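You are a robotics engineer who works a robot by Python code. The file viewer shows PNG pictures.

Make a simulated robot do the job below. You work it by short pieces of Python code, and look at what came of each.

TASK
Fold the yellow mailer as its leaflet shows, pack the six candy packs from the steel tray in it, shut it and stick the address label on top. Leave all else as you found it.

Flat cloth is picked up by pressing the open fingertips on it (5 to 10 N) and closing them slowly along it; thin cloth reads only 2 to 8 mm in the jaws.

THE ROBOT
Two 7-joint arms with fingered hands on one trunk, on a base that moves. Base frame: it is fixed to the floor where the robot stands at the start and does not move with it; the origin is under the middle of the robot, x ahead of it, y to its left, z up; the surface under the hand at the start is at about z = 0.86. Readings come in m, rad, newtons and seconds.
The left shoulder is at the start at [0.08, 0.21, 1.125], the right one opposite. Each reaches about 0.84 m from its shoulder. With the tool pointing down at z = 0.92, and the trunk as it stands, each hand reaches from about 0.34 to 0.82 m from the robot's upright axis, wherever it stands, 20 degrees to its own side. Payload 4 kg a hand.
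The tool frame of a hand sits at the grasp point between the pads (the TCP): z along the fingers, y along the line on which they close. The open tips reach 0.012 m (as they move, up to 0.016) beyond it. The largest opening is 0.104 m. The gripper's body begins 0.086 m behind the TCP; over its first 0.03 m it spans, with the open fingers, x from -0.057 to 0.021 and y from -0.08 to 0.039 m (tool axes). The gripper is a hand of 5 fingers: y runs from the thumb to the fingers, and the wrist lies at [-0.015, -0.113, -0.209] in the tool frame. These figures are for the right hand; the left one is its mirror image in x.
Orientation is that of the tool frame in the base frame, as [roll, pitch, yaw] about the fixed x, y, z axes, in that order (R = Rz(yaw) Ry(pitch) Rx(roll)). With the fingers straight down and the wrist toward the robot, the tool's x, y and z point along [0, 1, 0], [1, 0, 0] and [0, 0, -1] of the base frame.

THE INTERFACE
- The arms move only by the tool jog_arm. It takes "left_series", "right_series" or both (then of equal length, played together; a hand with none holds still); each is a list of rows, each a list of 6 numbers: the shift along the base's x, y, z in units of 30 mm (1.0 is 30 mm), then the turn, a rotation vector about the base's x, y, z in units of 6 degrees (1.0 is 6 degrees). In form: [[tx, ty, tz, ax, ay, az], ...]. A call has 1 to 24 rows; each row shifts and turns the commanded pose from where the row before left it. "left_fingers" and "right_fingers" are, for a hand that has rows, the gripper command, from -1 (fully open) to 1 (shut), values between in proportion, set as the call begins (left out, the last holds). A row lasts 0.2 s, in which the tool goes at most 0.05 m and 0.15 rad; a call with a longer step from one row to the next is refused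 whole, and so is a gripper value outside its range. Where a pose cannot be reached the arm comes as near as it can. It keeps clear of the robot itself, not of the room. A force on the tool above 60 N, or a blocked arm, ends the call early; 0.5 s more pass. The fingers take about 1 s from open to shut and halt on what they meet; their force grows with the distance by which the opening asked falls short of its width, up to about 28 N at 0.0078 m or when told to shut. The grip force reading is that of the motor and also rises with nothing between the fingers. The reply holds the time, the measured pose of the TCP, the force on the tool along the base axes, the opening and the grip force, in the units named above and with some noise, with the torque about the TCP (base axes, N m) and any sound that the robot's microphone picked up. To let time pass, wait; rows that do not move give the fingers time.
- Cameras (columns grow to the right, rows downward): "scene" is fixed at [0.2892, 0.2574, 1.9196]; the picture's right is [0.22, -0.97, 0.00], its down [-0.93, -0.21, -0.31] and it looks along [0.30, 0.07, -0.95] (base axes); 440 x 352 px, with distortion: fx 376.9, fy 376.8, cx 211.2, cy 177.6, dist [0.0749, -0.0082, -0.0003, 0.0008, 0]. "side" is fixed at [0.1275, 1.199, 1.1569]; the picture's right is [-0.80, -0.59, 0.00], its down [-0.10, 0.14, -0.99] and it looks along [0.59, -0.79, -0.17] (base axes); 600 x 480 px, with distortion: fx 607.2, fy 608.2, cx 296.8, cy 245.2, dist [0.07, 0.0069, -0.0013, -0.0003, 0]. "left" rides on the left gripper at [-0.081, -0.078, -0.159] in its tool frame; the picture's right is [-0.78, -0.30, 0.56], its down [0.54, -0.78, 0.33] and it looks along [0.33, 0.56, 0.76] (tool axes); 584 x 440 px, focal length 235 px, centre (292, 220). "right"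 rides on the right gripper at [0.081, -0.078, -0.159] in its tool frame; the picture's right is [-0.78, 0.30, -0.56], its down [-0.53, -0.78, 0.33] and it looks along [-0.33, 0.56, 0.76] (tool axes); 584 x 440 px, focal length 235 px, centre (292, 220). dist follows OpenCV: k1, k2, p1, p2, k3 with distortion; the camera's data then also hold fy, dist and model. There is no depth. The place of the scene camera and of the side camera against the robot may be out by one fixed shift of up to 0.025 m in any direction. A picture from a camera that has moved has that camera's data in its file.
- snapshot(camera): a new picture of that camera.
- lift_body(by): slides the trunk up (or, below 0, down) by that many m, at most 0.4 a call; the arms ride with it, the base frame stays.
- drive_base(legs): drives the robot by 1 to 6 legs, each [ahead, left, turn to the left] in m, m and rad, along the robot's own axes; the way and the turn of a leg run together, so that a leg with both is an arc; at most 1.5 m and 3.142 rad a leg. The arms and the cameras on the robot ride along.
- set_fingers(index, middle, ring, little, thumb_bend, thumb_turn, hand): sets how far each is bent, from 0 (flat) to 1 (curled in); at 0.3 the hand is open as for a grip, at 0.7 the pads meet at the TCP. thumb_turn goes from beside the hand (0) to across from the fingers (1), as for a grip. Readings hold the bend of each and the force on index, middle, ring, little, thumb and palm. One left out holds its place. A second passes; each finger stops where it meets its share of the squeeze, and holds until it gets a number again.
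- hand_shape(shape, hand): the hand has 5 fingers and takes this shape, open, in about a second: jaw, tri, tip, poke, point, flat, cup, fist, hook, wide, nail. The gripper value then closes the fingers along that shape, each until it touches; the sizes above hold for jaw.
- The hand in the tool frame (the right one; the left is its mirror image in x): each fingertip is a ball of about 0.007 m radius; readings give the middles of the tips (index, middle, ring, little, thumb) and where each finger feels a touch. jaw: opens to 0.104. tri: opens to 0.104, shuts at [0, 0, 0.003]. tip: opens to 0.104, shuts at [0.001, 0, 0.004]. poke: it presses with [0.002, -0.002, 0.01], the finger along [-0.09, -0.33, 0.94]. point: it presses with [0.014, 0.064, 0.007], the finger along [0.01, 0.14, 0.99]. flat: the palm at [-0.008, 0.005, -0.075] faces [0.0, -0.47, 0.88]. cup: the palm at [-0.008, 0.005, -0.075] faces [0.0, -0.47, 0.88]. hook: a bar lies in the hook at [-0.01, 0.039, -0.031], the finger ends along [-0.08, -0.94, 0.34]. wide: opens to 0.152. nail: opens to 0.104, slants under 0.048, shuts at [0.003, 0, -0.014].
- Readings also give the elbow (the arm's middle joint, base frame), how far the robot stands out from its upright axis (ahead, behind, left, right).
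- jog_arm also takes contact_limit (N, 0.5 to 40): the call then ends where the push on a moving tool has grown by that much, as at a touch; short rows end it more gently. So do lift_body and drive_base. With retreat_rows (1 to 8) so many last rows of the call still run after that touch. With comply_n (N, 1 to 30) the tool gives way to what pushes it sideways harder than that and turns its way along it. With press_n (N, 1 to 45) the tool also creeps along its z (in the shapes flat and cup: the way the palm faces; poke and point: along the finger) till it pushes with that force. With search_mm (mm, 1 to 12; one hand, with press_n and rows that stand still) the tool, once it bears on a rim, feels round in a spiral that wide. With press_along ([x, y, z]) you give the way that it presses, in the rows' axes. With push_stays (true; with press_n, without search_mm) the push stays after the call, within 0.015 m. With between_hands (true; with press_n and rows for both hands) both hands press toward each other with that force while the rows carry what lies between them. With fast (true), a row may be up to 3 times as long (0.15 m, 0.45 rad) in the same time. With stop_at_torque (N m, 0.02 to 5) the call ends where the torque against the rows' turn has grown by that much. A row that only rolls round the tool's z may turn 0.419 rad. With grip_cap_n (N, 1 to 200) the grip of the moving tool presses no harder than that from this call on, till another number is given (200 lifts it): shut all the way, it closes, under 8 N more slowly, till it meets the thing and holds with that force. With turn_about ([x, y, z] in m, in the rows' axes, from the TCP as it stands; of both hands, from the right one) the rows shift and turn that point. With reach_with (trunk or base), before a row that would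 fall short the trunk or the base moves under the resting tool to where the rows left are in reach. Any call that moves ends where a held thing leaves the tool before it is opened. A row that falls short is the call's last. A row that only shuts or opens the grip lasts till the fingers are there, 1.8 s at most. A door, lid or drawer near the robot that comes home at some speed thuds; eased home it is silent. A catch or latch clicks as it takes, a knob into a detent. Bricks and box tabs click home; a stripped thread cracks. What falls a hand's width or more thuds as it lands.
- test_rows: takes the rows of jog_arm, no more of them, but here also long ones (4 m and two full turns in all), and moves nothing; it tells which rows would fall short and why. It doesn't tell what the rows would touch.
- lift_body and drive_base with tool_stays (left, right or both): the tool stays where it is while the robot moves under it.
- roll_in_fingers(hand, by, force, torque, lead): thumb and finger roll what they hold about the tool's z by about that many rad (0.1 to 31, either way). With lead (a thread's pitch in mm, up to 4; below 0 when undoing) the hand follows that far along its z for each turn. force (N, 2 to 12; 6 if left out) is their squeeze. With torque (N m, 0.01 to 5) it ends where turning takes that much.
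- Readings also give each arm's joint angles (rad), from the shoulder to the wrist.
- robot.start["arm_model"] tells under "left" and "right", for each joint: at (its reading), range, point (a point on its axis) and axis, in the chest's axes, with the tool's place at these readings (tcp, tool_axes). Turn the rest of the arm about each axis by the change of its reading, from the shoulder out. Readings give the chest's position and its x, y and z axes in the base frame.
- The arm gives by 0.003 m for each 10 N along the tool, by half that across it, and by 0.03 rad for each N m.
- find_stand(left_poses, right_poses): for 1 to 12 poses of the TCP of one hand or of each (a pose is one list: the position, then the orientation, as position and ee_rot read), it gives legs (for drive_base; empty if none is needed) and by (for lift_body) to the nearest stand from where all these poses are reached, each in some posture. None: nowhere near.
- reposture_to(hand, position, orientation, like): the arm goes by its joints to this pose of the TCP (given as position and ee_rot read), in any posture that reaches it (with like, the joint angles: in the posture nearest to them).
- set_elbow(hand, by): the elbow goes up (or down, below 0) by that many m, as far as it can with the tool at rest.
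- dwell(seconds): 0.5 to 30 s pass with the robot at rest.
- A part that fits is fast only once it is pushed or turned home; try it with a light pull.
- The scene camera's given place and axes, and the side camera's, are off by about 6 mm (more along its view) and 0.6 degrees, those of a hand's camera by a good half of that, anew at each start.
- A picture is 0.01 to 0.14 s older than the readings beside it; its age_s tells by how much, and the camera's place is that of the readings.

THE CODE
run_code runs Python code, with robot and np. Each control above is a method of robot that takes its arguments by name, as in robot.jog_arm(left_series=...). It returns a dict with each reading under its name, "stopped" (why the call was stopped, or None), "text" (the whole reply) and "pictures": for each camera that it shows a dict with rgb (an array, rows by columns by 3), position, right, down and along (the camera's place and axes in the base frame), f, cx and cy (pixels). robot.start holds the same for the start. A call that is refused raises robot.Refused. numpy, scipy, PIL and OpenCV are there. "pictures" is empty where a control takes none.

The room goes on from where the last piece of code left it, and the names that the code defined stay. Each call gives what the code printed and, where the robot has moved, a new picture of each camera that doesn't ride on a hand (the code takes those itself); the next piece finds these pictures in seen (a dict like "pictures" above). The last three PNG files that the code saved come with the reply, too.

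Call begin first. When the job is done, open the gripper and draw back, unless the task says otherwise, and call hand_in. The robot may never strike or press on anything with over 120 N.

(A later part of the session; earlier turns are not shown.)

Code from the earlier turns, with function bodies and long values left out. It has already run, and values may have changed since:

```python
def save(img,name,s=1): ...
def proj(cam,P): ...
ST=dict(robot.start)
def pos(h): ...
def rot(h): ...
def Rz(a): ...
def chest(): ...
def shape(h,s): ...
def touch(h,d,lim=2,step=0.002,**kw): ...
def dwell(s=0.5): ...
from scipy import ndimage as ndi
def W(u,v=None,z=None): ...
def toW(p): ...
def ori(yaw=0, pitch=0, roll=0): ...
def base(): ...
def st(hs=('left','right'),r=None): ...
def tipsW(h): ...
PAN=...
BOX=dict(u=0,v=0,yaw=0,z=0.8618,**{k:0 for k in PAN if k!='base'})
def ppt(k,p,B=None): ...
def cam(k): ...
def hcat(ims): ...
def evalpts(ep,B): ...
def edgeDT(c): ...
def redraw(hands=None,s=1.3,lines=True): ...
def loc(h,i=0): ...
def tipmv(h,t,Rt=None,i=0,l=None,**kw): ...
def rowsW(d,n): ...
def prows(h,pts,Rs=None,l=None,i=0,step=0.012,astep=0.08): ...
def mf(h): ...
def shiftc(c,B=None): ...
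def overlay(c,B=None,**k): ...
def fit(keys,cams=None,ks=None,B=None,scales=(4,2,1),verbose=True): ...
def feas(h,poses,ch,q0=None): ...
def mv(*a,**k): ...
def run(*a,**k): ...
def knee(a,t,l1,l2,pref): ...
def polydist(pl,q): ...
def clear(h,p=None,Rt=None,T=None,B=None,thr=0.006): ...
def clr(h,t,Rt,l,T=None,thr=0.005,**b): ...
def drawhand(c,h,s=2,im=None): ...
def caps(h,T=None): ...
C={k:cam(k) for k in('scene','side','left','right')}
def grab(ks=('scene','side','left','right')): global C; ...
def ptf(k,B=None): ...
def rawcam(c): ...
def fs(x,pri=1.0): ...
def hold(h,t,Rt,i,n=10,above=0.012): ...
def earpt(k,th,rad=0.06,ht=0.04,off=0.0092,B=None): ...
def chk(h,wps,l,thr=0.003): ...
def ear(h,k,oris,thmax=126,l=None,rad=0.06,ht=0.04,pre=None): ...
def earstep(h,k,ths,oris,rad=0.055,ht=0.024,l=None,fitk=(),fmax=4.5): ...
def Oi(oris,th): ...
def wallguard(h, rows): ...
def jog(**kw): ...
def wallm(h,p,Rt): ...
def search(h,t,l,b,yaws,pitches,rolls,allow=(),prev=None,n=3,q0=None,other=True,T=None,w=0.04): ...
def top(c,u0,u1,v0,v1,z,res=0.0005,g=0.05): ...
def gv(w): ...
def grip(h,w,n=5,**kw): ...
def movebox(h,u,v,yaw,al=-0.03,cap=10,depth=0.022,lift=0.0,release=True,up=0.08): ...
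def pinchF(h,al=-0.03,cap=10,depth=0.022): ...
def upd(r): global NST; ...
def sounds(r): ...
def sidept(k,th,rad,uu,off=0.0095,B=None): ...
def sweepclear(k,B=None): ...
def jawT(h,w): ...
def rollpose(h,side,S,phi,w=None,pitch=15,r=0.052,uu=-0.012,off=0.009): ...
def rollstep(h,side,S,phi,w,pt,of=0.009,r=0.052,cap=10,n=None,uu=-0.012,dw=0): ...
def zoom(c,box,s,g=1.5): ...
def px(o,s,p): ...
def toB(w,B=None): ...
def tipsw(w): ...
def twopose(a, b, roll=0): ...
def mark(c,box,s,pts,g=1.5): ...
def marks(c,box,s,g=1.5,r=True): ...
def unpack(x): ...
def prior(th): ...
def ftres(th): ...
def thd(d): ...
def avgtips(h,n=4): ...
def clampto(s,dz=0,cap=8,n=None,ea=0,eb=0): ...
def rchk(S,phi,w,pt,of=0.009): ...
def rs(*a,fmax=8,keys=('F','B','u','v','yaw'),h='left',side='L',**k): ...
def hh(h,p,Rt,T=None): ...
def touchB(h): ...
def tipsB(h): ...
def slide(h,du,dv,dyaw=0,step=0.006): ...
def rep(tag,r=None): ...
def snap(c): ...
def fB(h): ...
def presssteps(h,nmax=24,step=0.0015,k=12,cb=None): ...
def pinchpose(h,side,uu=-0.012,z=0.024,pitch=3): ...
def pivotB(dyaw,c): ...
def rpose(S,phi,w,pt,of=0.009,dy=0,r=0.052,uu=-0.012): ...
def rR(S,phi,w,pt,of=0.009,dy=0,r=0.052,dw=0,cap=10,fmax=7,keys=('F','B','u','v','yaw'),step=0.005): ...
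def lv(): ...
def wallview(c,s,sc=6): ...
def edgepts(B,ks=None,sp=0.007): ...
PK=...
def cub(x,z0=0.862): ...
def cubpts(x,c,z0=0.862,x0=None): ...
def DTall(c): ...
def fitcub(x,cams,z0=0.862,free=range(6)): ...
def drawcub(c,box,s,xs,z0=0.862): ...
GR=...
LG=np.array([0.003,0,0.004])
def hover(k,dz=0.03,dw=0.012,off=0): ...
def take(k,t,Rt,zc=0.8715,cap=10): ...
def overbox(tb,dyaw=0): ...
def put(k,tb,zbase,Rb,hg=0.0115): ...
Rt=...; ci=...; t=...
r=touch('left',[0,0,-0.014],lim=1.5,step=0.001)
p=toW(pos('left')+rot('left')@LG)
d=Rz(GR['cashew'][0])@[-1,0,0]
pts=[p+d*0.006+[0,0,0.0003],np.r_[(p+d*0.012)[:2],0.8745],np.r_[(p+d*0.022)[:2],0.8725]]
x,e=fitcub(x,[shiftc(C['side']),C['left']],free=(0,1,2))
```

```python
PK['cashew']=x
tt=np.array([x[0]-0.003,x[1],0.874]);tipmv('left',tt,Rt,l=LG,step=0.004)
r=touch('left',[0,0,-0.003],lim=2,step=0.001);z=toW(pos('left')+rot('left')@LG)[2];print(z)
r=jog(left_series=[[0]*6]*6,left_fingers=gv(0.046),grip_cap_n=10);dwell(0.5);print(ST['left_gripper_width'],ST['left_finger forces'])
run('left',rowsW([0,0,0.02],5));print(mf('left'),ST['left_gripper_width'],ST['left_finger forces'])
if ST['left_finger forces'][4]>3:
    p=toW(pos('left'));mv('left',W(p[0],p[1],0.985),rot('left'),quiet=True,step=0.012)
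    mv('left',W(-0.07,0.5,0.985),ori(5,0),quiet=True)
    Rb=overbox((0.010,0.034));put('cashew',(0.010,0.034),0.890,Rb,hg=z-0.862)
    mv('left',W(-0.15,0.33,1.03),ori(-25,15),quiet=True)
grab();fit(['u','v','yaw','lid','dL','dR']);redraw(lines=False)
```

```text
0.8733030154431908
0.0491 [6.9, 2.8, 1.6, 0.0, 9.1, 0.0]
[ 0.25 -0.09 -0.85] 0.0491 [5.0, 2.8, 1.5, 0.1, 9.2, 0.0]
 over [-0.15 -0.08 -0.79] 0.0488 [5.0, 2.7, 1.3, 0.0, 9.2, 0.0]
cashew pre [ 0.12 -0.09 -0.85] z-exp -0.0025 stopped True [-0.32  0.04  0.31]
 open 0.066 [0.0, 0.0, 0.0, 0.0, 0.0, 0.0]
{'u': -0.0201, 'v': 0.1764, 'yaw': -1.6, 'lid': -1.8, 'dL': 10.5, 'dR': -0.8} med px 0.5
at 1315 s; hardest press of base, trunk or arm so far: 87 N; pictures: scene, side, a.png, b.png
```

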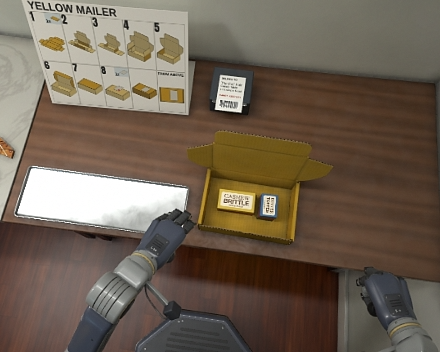

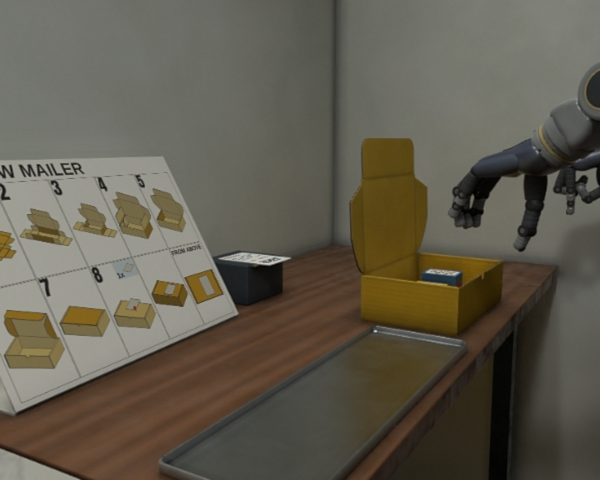

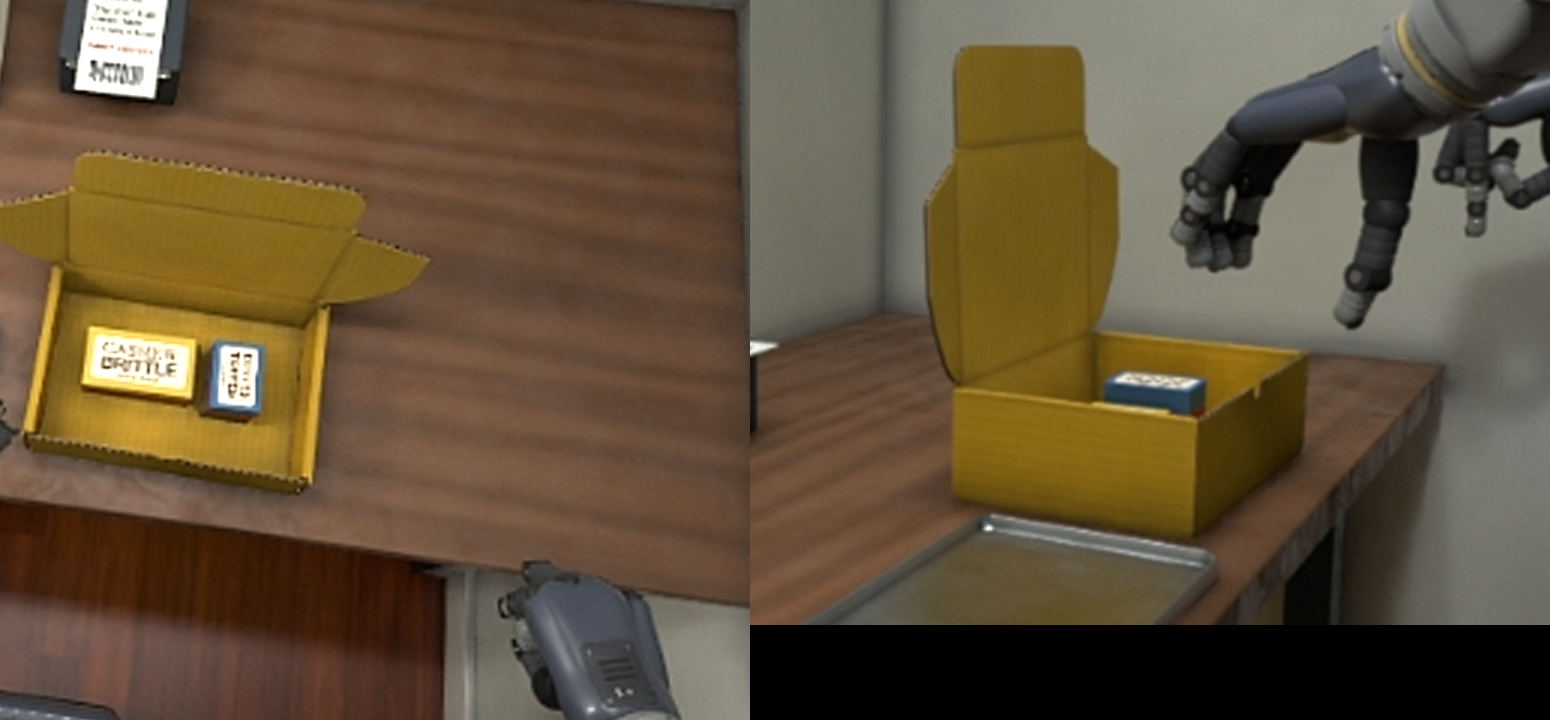

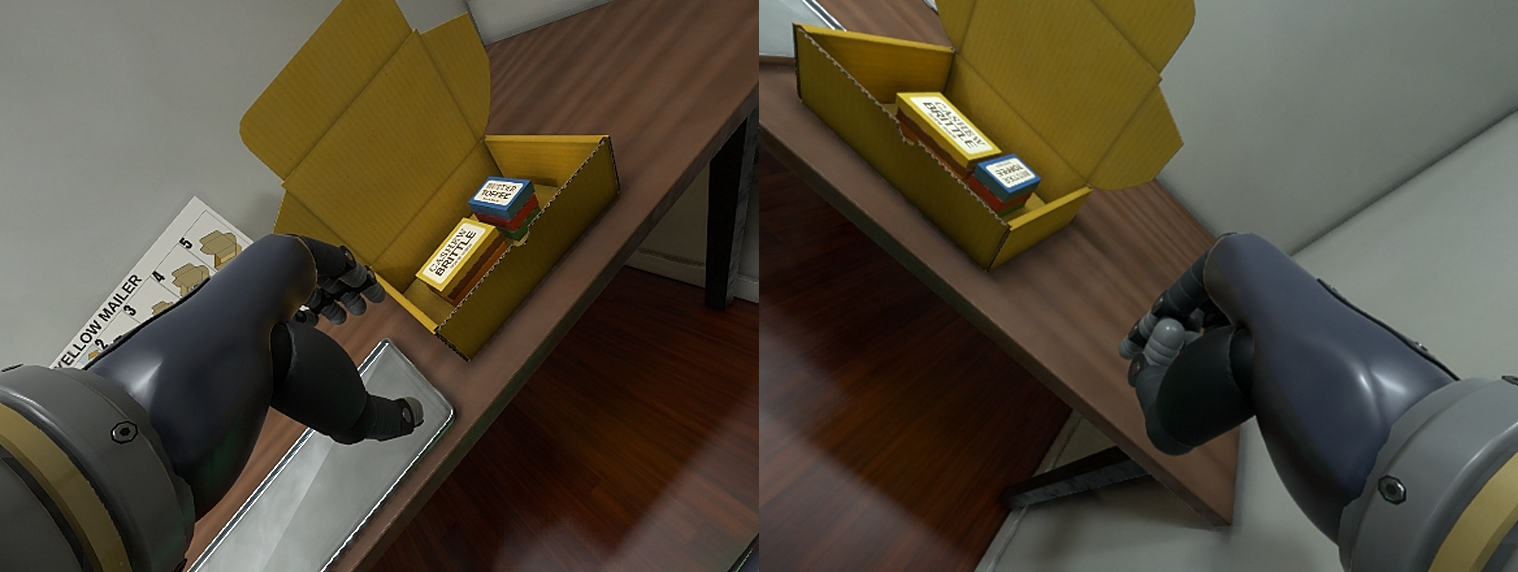

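```python
BOX.update(lid=-3,tuck=-2)
shape('left','poke');shape('right','jaw');grip('right',0.04,3);dwell(0.5)
lL=loc('left',0);print(np.round(lL,4))
def flappt(k,th,r=0.052,ht=0.10,off=0.0092,B=None):
    b=dict(B or BOX);b[k]=th;s=1 if k=='dL' else -1
    return ppt(k,[0.152+ht,s*(0.112+r),-off],b)
def tuckpinch(h,vv,r=0.02,pitch=3):
    return W(ppt('tuck',[0.305+r,vv,0])),ori(BOX['yaw'],pitch)
p,Rt=tuckpinch('right',0.03);print(np.round(toW(p),3),clear('right',p,Rt,jawT('right',0.03),None,0.008),feas('right',[(toW(p),Rt,(0,0,0)),(toW(p)+[0,0,0.07],Rt,(0,0,0))],chest()))
prev=np.array([-85,60,0]);q=None
for th in (10,40,70,100,122):
    t=flappt('dL',th);res=search('left',t,lL,{'dL':th},range(-100,-29,10),range(40,81,10),(-20,0,20),allow=[('dL',('indexD',))],prev=prev,n=2,other=False,w=0.08,q0=q)
    print(th,np.round(t,3))
    for s in res: print('   ',s)
    if res: prev=np.array(res[0][0]);q=res[0][3]
```

```text
[-0.0018 -0.0004  0.0037]
[0.071 0.204 1.109] [] [(np.float64(0.0), [0.0, 1.1, -0.5, 1.2, 0.2, -1.6, 0.5], [-0.24, 0.06, 1.12]), (np.float64(0.1), [-0.0, 1.3, -0.5, 1.2, 0.2, -1.7, 0.5], [-0.22, 0.06, 1.17])]
10 [0.07  0.339 1.036]
    ((-70, 40, -20), [(0, 'dL', 'indexD'), (2, 'dL', 'indexM')], 99, [0.3, 1.0, -0.5, 0.5, 1.8, -1.3, -1.2])
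    ((-70, 50, -20), [(0, 'dL', 'indexD'), (1, 'dL', 'indexM')], 99, [0.3, 0.9, -0.5, 0.6, 1.9, -1.3, -1.3])
40 [0.043 0.334 1.038]
    ((-80, 70, -20), [(0, 'dL', 'indexD'), (9, 'dL', 'indexM')], 99, [0.2, 0.9, -0.3, 0.4, 2.1, -1.5, -1.6])
    ((-80, 60, -20), [(0, 'dL', 'indexD'), (8, 'dL', 'indexM')], 99, [0.2, 0.9, -0.4, 0.4, 2.0, -1.5, -1.5])
70 [0.023 0.315 1.039]
    ((-80, 70, -20), [(0, 'dL', 'indexD')], 99, [0.2, 0.8, -0.3, 0.6, 2.1, -1.4, -1.5])
    ((-80, 60, -20), [(0, 'dL', 'indexD'), (12, 'dL', 'indexM')], 99, [0.3, 0.8, -0.4, 0.6, 2.0, -1.4, -1.4])
100 [0.014 0.289 1.039]
    ((-80, 70, -20), [(0, 'dL', 'indexD')], 99, [0.2, 0.7, -0.3, 0.7, 2.1, -1.4, -1.5])
    ((-90, 70, -20), [(0, 'dL', 'indexD')], 99, [0.1, 0.9, -0.3, 0.3, 2.1, -1.6, -1.6])
122 [0.017 0.269 1.039]
    ((-80, 70, -20), [(0, 'dL', 'indexD')], 99, [0.1, 0.7, -0.3, 0.7, 2.1, -1.3, -1.5])
    ((-80, 80, -20), [(0, 'dL', 'indexD')], 99, [0.1, 0.7, -0.2, 0.6, 2.3, -1.4, -1.6])
at 1320 s; hardest press of base, trunk or arm so far: 87 N; pictures: scene, side
```

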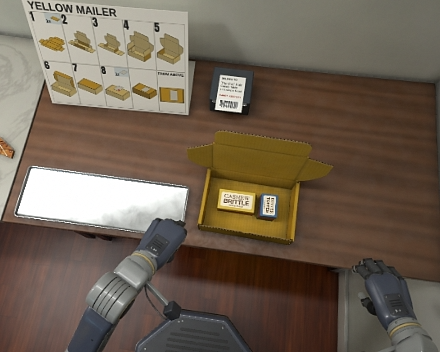

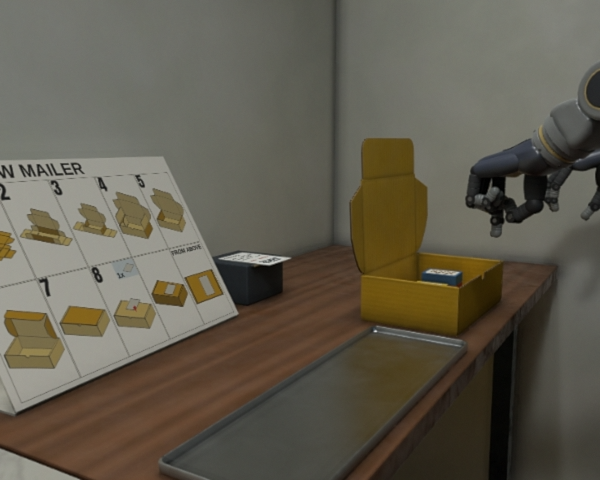

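```python
def Oflap(th,s=1):
    return ori(s*np.interp(th,[0,40,125],[-78,-82,-78])+BOX['yaw'],np.interp(th,[0,40,125],[48,60,66]),s*np.interp(th,[0,40,125],[-20,-18,-15]))
for th in (8,25,45,70,95,110,125):
    t=flappt('dL',th);print(th,clr('left',t,Oflap(th),lL,thr=0.008,dL=th),feas('left',[(t,Oflap(th),lL)],chest(),[0.2,0.9,-0.4,0.5,2,-1.4,-1.4])[0])
def grabtuck(h,vv,cap=14):
    p,Rt=tuckpinch(h,vv);grip(h,0.036,2)
    q=toW(p);mv(h,W(q[0]-0.13,q[1],1.19),Rt,quiet=True);mv(h,W(q[0],q[1],1.19),Rt,quiet=True)
    grab();fit(['u','v','yaw','lid','tuck']);p,Rt=tuckpinch(h,vv)
    mv(h,p,Rt,step=0.008,quiet=True);print(mf(h),ST[h+'_finger forces'])
    jog(**{h+'_series':[[0]*6]*6,h+'_fingers':gv(0.0)},grip_cap_n=cap);print(mf(h),ST[h+'_gripper_width'],ST[h+'_finger forces'])
mv('right',W(-0.16,0.05,1.12),ori(5,8),quiet=True)
grabtuck('right',0.03)
mv('left',W(-0.08,0.44,1.04),ori(-55,35,-10),quiet=True)
t=flappt('dL',BOX['dL'],off=0.016);tipmv('left',t+[0.003,0.055,0],Oflap(8),l=lL)
grab();fit(['u','v','yaw','lid','tuck','dL','dR'])
t=flappt('dL',BOX['dL'],off=0.016);tipmv('left',t,Oflap(8),l=lL,step=0.008);print(mf('left'),ST['left_finger forces'])
grab();redraw()
```

```text
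8 [(0, 'dL', 'indexD'), (2, 'dL', 'indexM')] (np.float64(4.6), [0.2, 1.2, -0.4, 0.1, 2.0, -1.5, -1.5], [-0.23, 0.54, 1.15])
25 [(0, 'dL', 'indexD'), (5, 'dL', 'indexM')] (np.float64(0.1), [0.2, 1.1, -0.4, 0.1, 2.0, -1.6, -1.6], [-0.24, 0.54, 1.14])
45 [(0, 'dL', 'indexD')] (np.float64(0.0), [0.2, 1.0, -0.4, 0.3, 2.0, -1.6, -1.5], [-0.26, 0.55, 1.1])
70 [(0, 'dL', 'indexD')] (np.float64(0.0), [0.2, 0.9, -0.4, 0.6, 2.0, -1.5, -1.5], [-0.29, 0.55, 1.07])
95 [(0, 'dL', 'indexD')] (np.float64(0.0), [0.2, 0.8, -0.4, 0.7, 2.0, -1.4, -1.5], [-0.31, 0.54, 1.05])
110 [(0, 'dL', 'indexD')] (np.float64(0.0), [0.2, 0.8, -0.4, 0.7, 2.1, -1.4, -1.5], [-0.31, 0.53, 1.05])
125 [(0, 'dL', 'indexD'), (7, 'dL', 'ringP')] (np.float64(0.0), [0.2, 0.7, -0.3, 0.7, 2.1, -1.3, -1.5], [-0.31, 0.53, 1.05])
{'u': -0.0196, 'v': 0.1751, 'yaw': -1.7, 'lid': -2.4, 'tuck': -1.1} med px 0.6
[-0.26 -0.05 -0.51] [0.1, 0.0, 0.0, 0.0, 0.0, 0.0]
[-0.16 -0.06  0.  ] 0.0 [6.3, 2.6, 2.2, 2.2, 13.5, 0.0]
NOT MOVED: left hand would fall short: row 6 (row 6: joint 4 at its end (1 is at the shoulder); short by 0.014 m and 0.035 rad; the last pose is in reach with the trunk moved by -0.1 m; with reach_with the robot looks for a place from which the rows are in reach)
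Traceback (most recent call last):
  File "code148", line 14, in <module>
    t=flappt('dL',BOX['dL'],off=0.016);tipmv('left',t+[0.003,0.055,0],Oflap(8),l=lL)
                                       ~~~~~^^^^^^^^^^^^^^^^^^^^^^^^^^^^^^^^^^^^^^^^
  File "code21", line 6, in tipmv
    r=mv(h,W(t)-Rt@l,Rt,**kw)
  File "code28", line 5, in mv
    if r is None: raise RuntimeError('not moved')
                  ^^^^^^^^^^^^^^^^^^^^^^^^^^^^^^^
RuntimeError: not moved
at 1334 s; hardest press of base, trunk or arm so far: 87 N; pictures: scene, side
```

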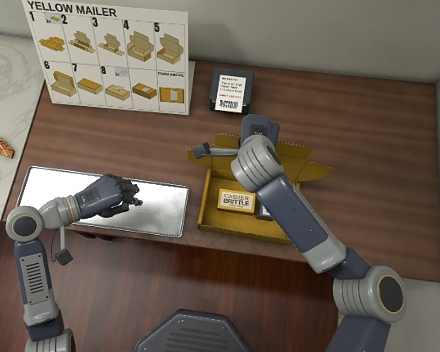

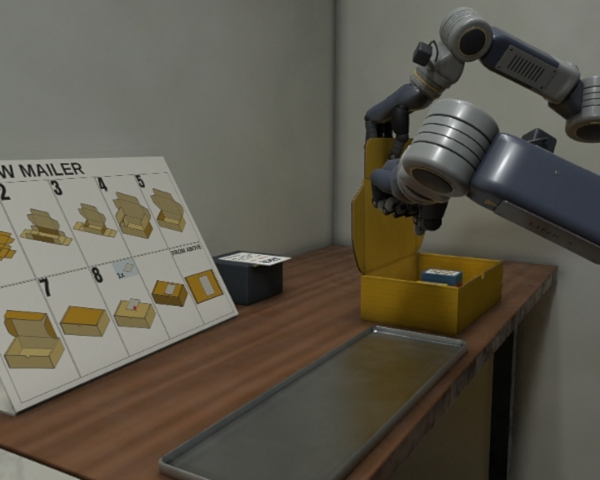

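```python
print(base())
p0=toW(pos('right'))
r=upd(robot.drive_base(legs=[[0.06,0,0]],tool_stays='both'));print(r['stopped'],base(),np.round(toW(pos('right'))-p0,4),mf('right'),ST['right_finger forces'])
grab();
fit(['u','v','yaw','lid','tuck','ou','ov'],scales=(4,2,1));st()
save(hcat([marks(C['side'],(350,100,520,260),5,1.6),marks(C['right'],(200,180,380,380),4,1.4)]),'c.png');redraw()
```

```text
[-0.57817767  0.28367412  0.01498639]
None [-0.51761123  0.2793432   0.07228217] [-0.0016  0.0003 -0.0004] [ 0.4  -0.64  0.82] [7.1, 2.0, 2.9, 1.9, 13.6, 0.0]
{'u': -0.019, 'v': 0.1755, 'yaw': -2.5, 'lid': 0.4, 'tuck': -3.0, 'ou': 0.0039, 'ov': -0.0046} med px 0.54
  left tcpW [-0.0787  0.4422  1.0392] F [ 0.6 -0.5  0.1] ff [0.0, 0.1, 0.1, 0.1, 0.1, 0.0] w 0.0 elbW [-0.41  0.54  0.98] q [ 0.88  0.24 -0.43  1.86  1.34 -1.59 -0.86]
  right tcpW [0.0685 0.2033 1.1093] F [ 0.5 -0.1  0.9] ff [7.1, 2.0, 2.9, 1.9, 13.6, 0.0] w 0.0 elbW [-0.18 -0.05  1.19] q [ 0.39  1.29 -1.13  1.55  0.66 -1.59  0.92]
at 1336 s; hardest press of base, trunk or arm so far: 87 N; pictures: scene, side, c.png, a.png, b.png
```

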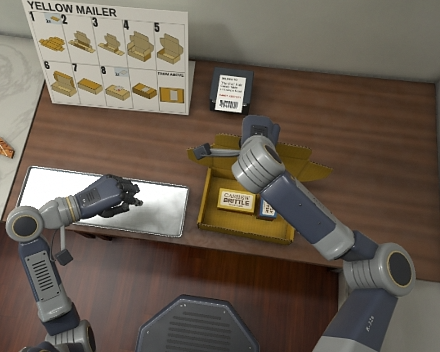

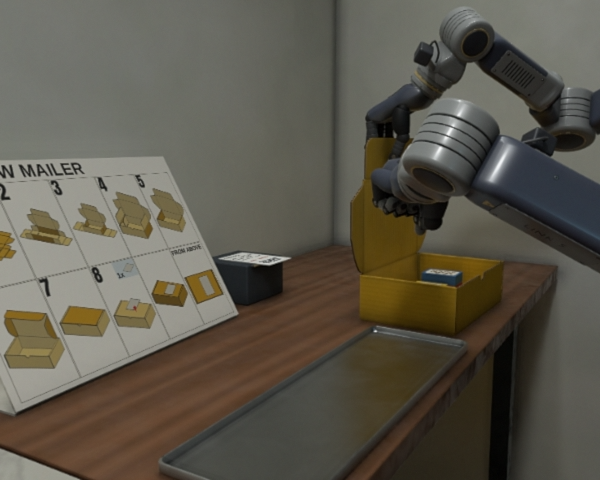

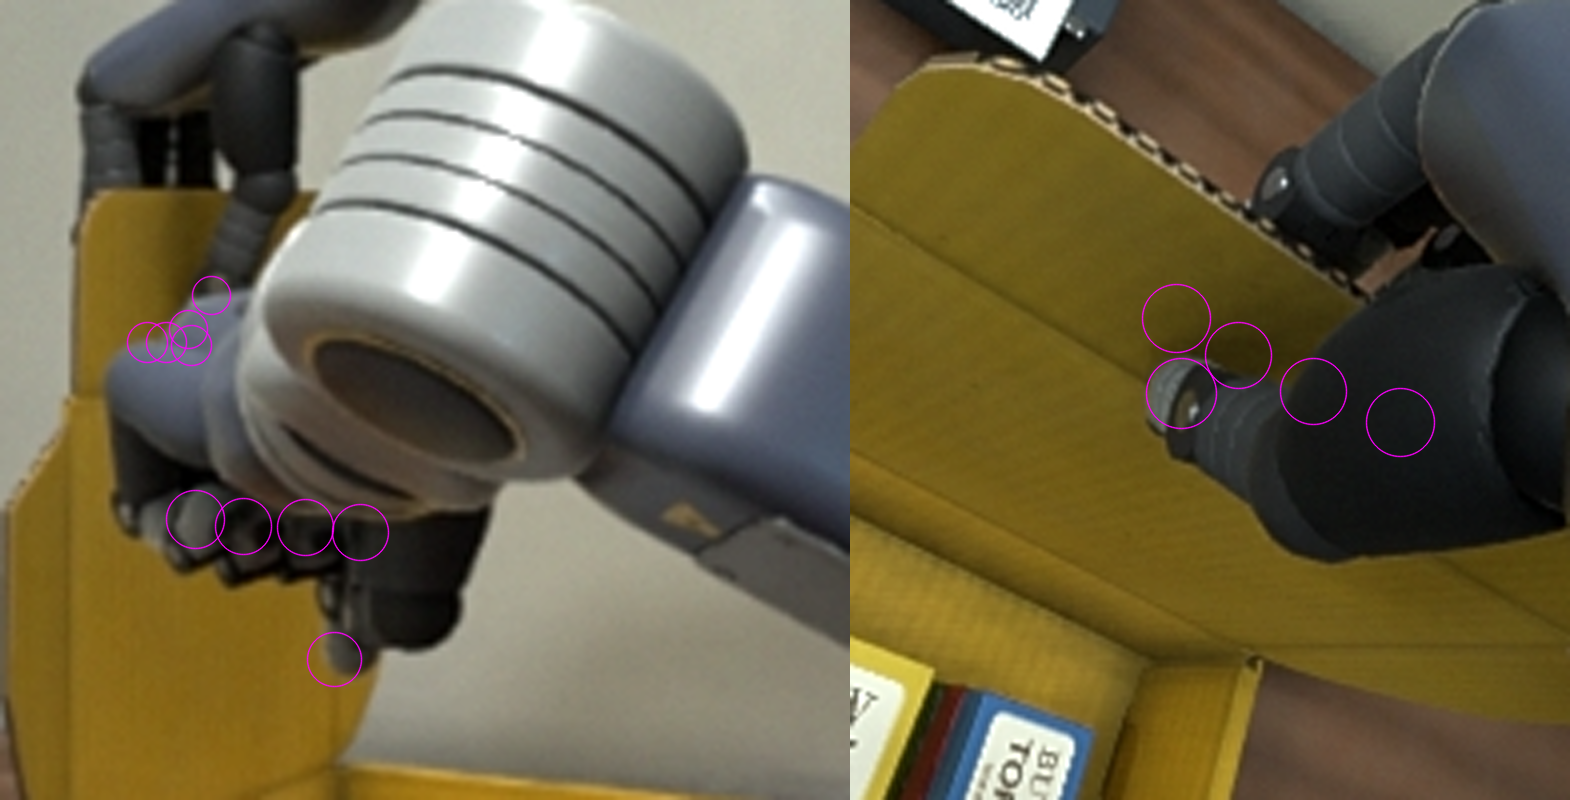

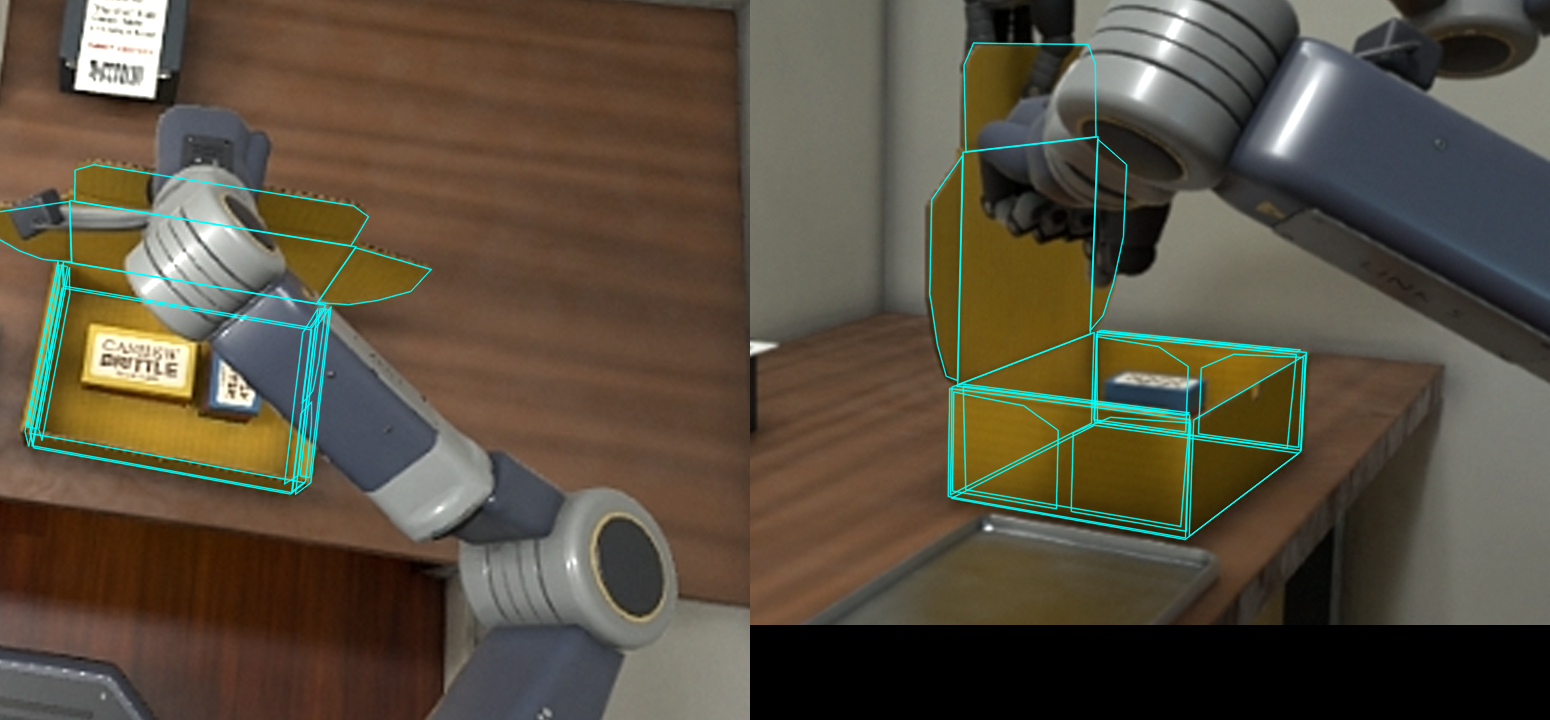

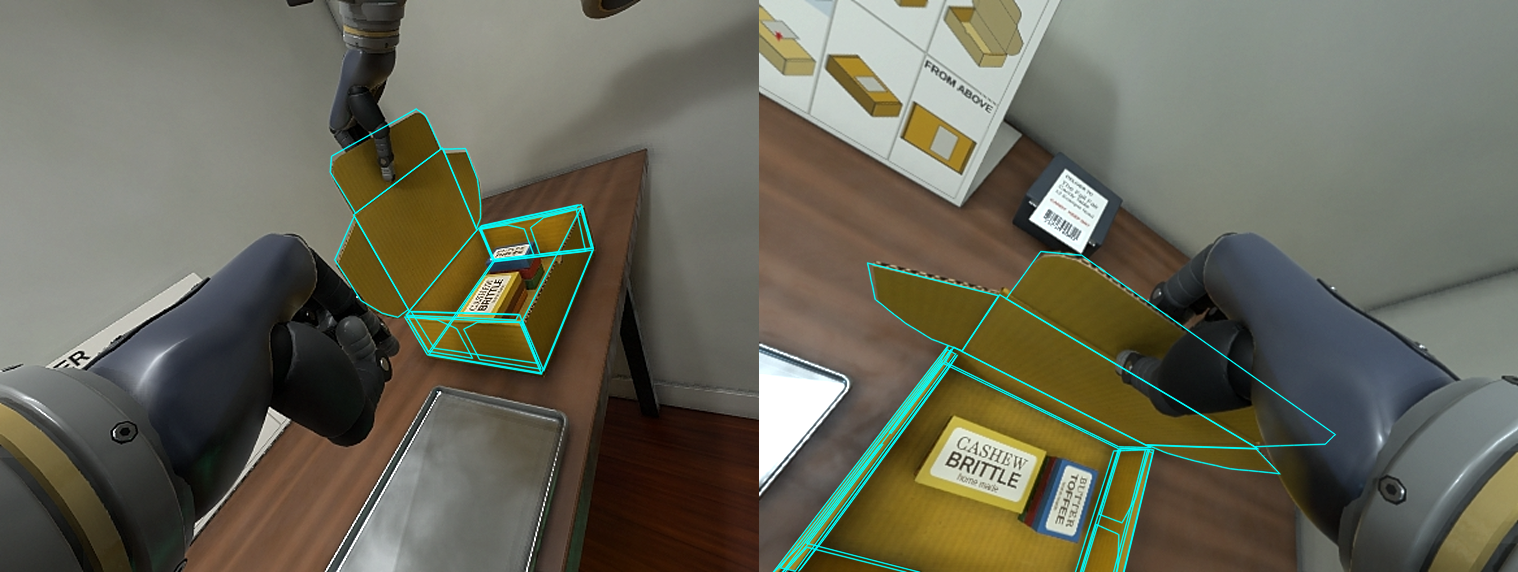

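```python
run('right',rowsW([0,0,-0.0015],2));print(mf('right'))
t=flappt('dL',BOX['dL'],off=0.017);tipmv('left',t+[0.003,0.05,0],Oflap(8),l=lL)
grab();fit(['u','v','yaw','lid','dL'])
t=flappt('dL',BOX['dL'],off=0.017);tipmv('left',t,Oflap(8),l=lL,step=0.008);print(mf('left'),ST['left_finger forces'])
def flapgo(h,k,ths,l,fmax=5,r=0.052,th0=None,keys=('lid','u','v','yaw')):
    s=1 if k=='dL' else -1;prev=BOX[k] if th0 is None else th0;oh='right' if h=='left' else 'left'
    for th in ths:
        sub=np.linspace(prev,th,4)[1:];prev=th
        run(h,prows(h,[flappt(k,a,r) for a in sub],[Oflap(a,s) for a in sub],l,step=0.005,astep=0.04));dwell(0.5);F=fB(h)
        BOX[k]=th;grab();print(th,F,ST[h+'_finger forces'][0],'other',fB(oh),end=' ');fit([k]+list(keys),scales=(4,2,1))
        if np.linalg.norm(F)>fmax: print('force high');return False
    return True
flapgo('left','dL',[25,50,75],lL);redraw()
```

```text
[-0.11 -0.58  3.15]
{'u': -0.0191, 'v': 0.1755, 'yaw': -2.5, 'lid': 0.4, 'dL': 10.8} med px 0.52
[ 0.06 -0.13 -0.14] [0.0, 0.0, 0.0, 0.0, 0.0, 0.0]
25 [ 0.7  1.  -0.9] 1.1 other [-0.8 -0.9  2.9] {'dL': 26.0, 'lid': 0.4, 'u': -0.0191, 'v': 0.1756, 'yaw': -2.4} med px 0.6
50 [ 1.2  1.7 -0.2] 2.0 other [-0.9 -1.4  3.5] {'dL': 51.2, 'lid': 0.2, 'u': -0.019, 'v': 0.1753, 'yaw': -2.6} med px 0.58
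75 [-1.1  2.1 -0.4] 1.6 other [ 0.5 -1.   3. ] {'dL': 72.8, 'lid': -0.3, 'u': -0.0186, 'v': 0.175, 'yaw': -2.7} med px 0.6
at 1349 s; hardest press of base, trunk or arm so far: 87 N; pictures: scene, side, a.png, b.png
```

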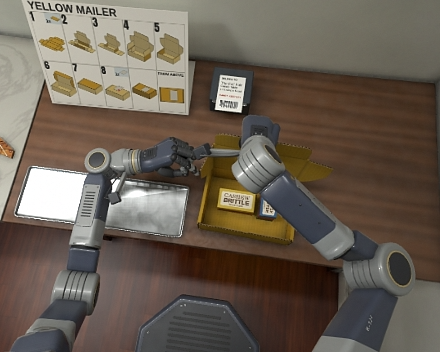

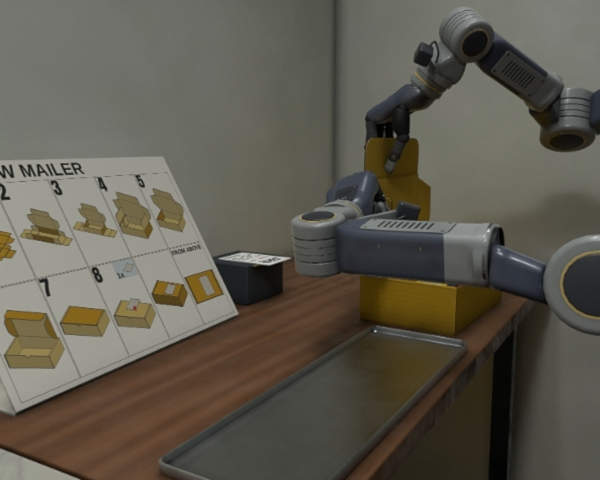

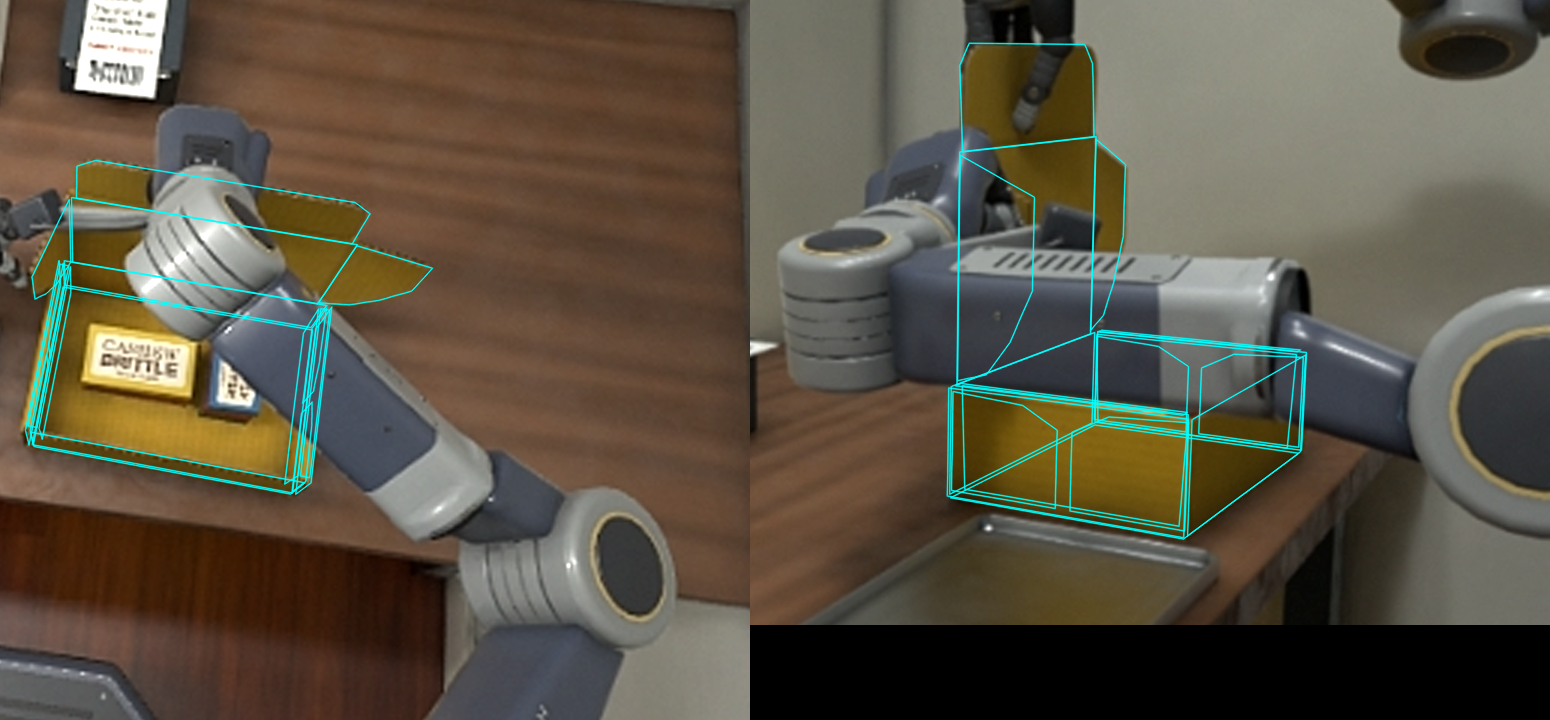

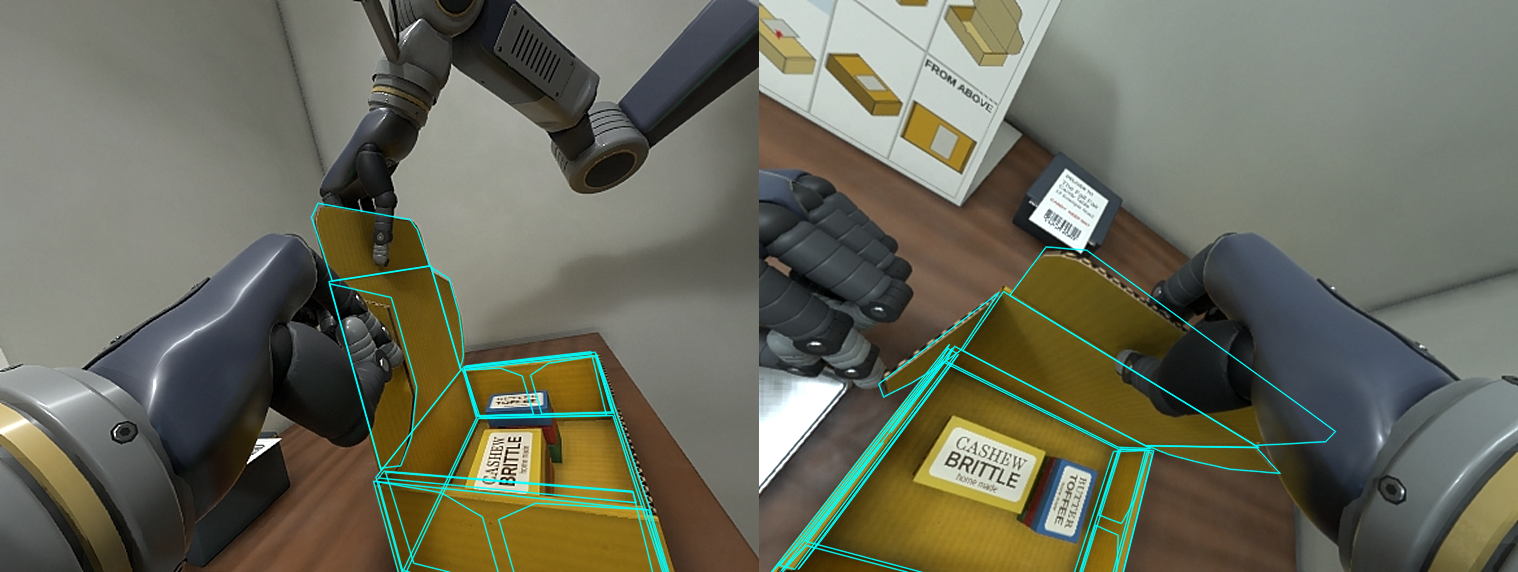

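```python
flapgo('left','dL',[97,118],lL,r=0.048,th0=75)
def flaprel(h,k,l,th,to,r=0.048):
    s=1 if k=='dL' else -1;sub=np.linspace(th,to,4)[1:]
    run(h,prows(h,[flappt(k,a,r) for a in sub],[Oflap(a,s) for a in sub],l,step=0.006,astep=0.04));dwell(1.0)
    BOX[k]=0.8*(th-10);grab();print(fB(h),end=' ');fit([k,'lid','u','v','yaw'],scales=(6,4,2,1))
flaprel('left','dL',lL,118,62);redraw()
```

```text
97 [-0.5  2.  -0.7] 1.4 other [ 0.1 -1.3  3.4] {'dL': 89.2, 'lid': -0.0, 'u': -0.0197, 'v': 0.1757, 'yaw': -2.9} med px 0.62
118 [-0.6  1.6  0. ] 1.6 other [ 0.3 -1.6  2.6] {'dL': 121.3, 'lid': 0.3, 'u': -0.0189, 'v': 0.1758, 'yaw': -2.7} med px 0.66
[-0.   0.2 -0. ] {'dL': 84.1, 'lid': 0.2, 'u': -0.0192, 'v': 0.1758, 'yaw': -2.9} med px 0.62
at 1357 s; hardest press of base, trunk or arm so far: 87 N; pictures: scene, side, a.png, b.png
```

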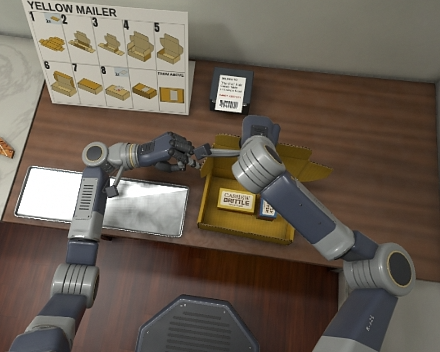

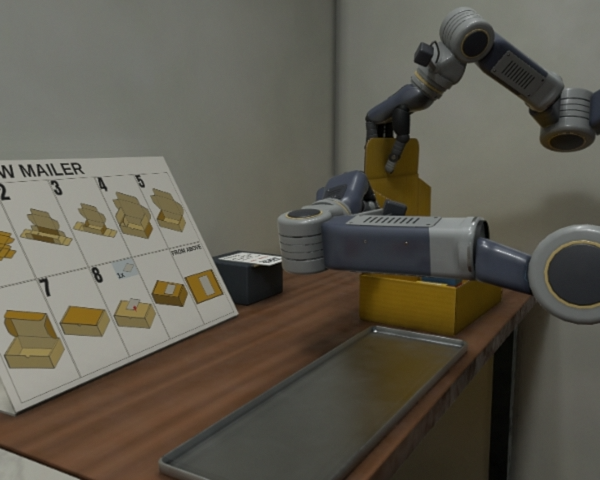

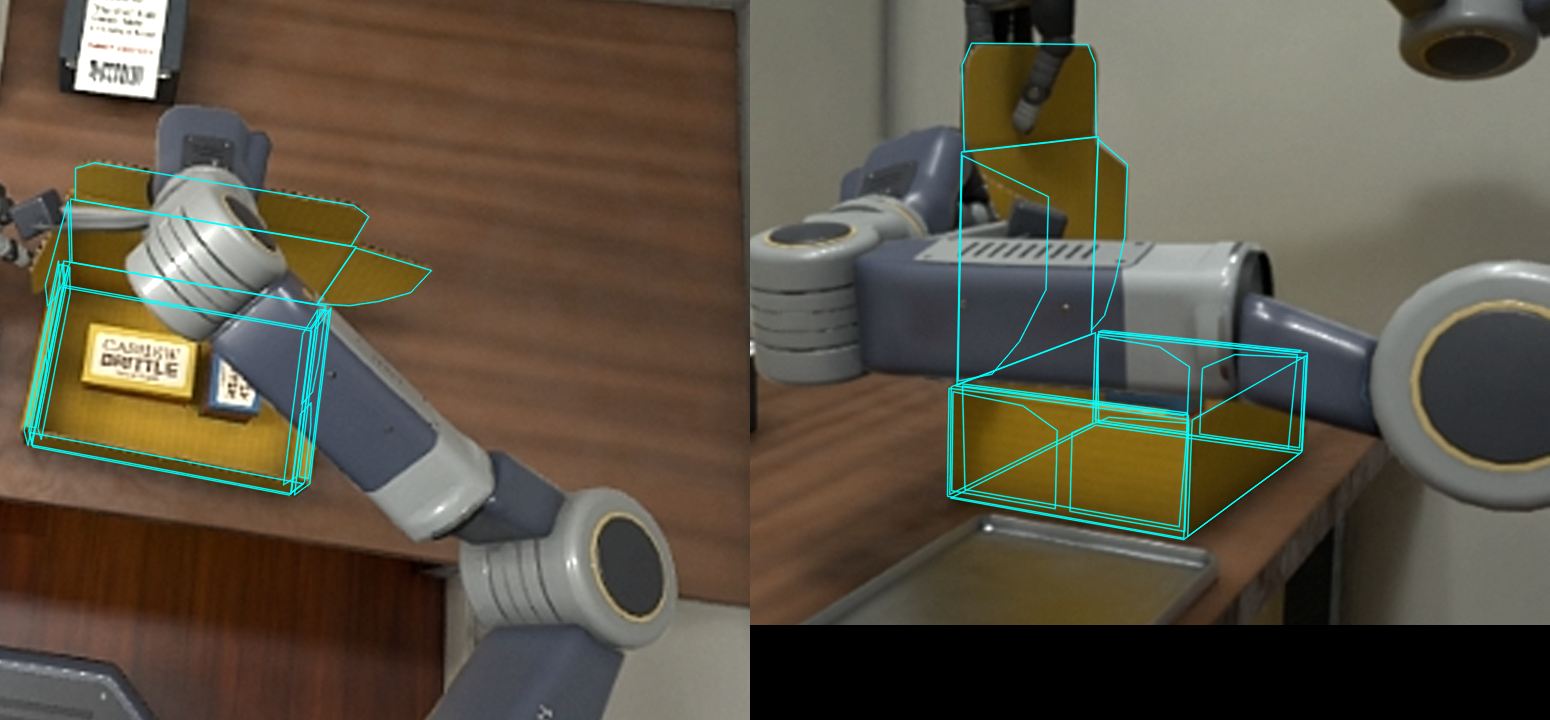

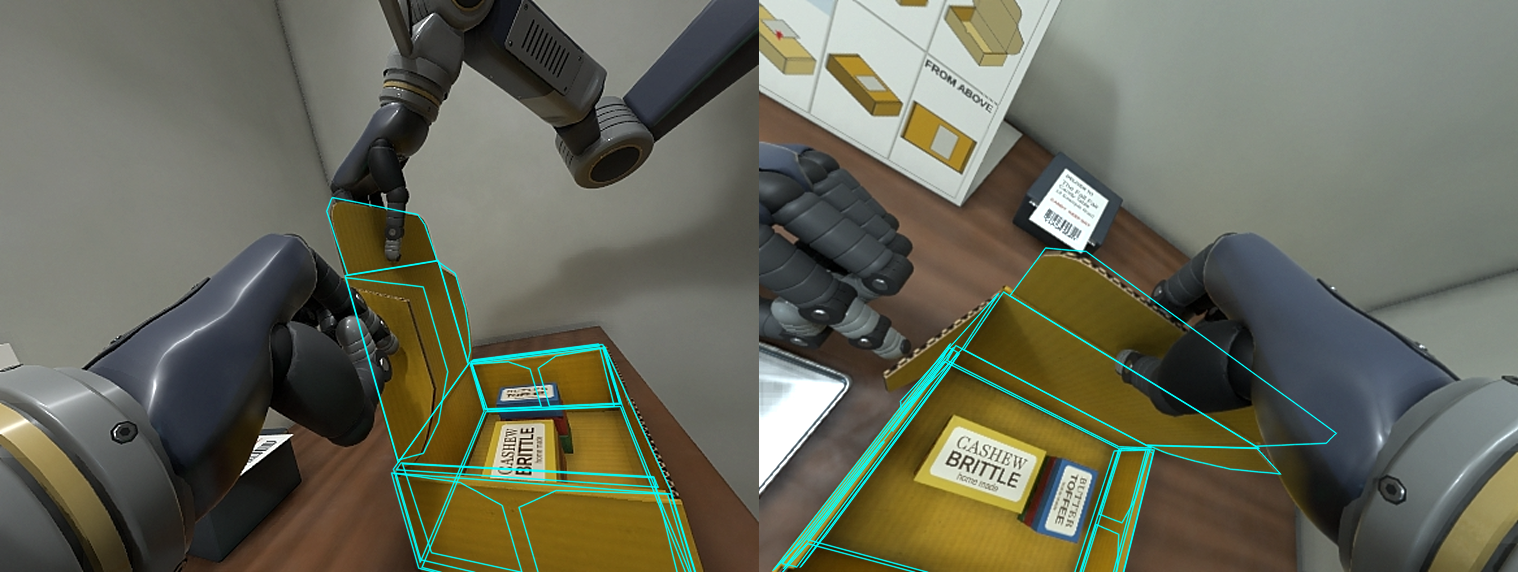

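```python
for k,s in (('dL',1),('dR',-1)):
    PAN[k]=('lid',((0,s*0.111),(s,0)),[(0.155,s*0.111),(0.163,s*0.136),(0.186,s*0.156),(0.220,s*0.173),(0.278,s*0.173),(0.300,s*0.111)])
def scan(k,lo,hi,cams=None,step=1.5,show=True):
    cams=[shiftc(c) for c in (cams or C.values())];D=[edgeDT(c) for c in cams];ep=edgepts(BOX,[k],0.005);o=[]
    ths=np.arange(lo,hi+0.1,step)
    for th in ths:
        b=dict(BOX,**{k:th});P=evalpts(ep,b);cost=[]
        for c,d in zip(cams,D):
            uv=(proj(c,W(P))+0.5)*2-0.5;r=ndi.map_coordinates(d,[uv[:,1],uv[:,0]],order=1,mode='constant',cval=9)
            cost.append(np.mean(np.minimum(r,3.0)))
        o.append(cost)
    o=np.array(o);best=ths[o.sum(1).argmin()];BOX[k]=float(best)
    if show: print(k,best,[float(ths[i]) for i in o.argmin(0)],np.round(o.min(0),2).tolist())
    return best
scan('dL',55,100)
def Oflap(th,s=1):
    return ori(s*np.interp(th,[0,40,110,145],[-78,-82,-78,-55])+BOX['yaw'],np.interp(th,[0,40,125],[48,60,66]),s*np.interp(th,[0,40,125],[-20,-18,-15]))
for th in (118,128,138,148): print(th,clr('left',flappt('dL',th,0.048),Oflap(th),lL,thr=0.008,dL=th))
flapgo('left','dL',[100,118],lL,r=0.048,th0=62);scan('dL',90,135)
flapgo('left','dL',[132],lL,r=0.048,th0=118);scan('dL',100,150);redraw();ca=C['right']
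flaprel('left','dL',lL,132,70);scan('dL',60,110)
save(hcat([overlay(ca,s=3,crop=(0,120,300,400)) if False else zoom(ca,(0,120,300,400),2.5),overlay(C['right'],s=2.5,crop=(0,120,300,400))]),'c.png')
```

```text
dL 71.5 [70.0, 70.0, 68.5, 71.5] [0.64, 2.1, 1.3, 0.76]
118 [(0, 'dL', 'indexD')]
128 [(0, 'dL', 'indexD')]
138 [(0, 'dL', 'indexD')]
148 [(0, 'dL', 'indexD'), (6, 'dL', 'ringP'), (7, 'dL', 'ringM')]
100 [-0.1  1.2 -0.2] 1.2 other [ 0.1 -1.1  2.9] {'dL': 98.3, 'lid': 0.2, 'u': -0.0189, 'v': 0.1759, 'yaw': -2.9} med px 0.65
118 [-0.5  1.4  0.6] 1.4 other [-0.2 -1.1  3.4] {'dL': 115.2, 'lid': -0.4, 'u': -0.02, 'v': 0.1766, 'yaw': -3.2} med px 0.63
dL 115.5 [114.0, 129.0, 115.5, 115.5] [0.74, 2.44, 1.4, 0.96]
132 [-1.7  1.6 -0.8] 1.8 other [ 0.9 -1.1  3. ] {'dL': 130.8, 'lid': -0.2, 'u': -0.0195, 'v': 0.1761, 'yaw': -3.1} med px 0.63
dL 128.5 [101.5, 116.5, 128.5, 128.5] [0.82, 2.87, 1.51, 1.21]
[0.  0.2 0. ] {'dL': 90.1, 'lid': 0.2, 'u': -0.0193, 'v': 0.1759, 'yaw': -2.9} med px 0.59
dL 90.0 [90.0, 90.0, 85.5, 88.5] [0.59, 2.21, 1.26, 0.87]
at 1368 s; hardest press of base, trunk or arm so far: 87 N; pictures: scene, side, a.png, b.png, c.png
```

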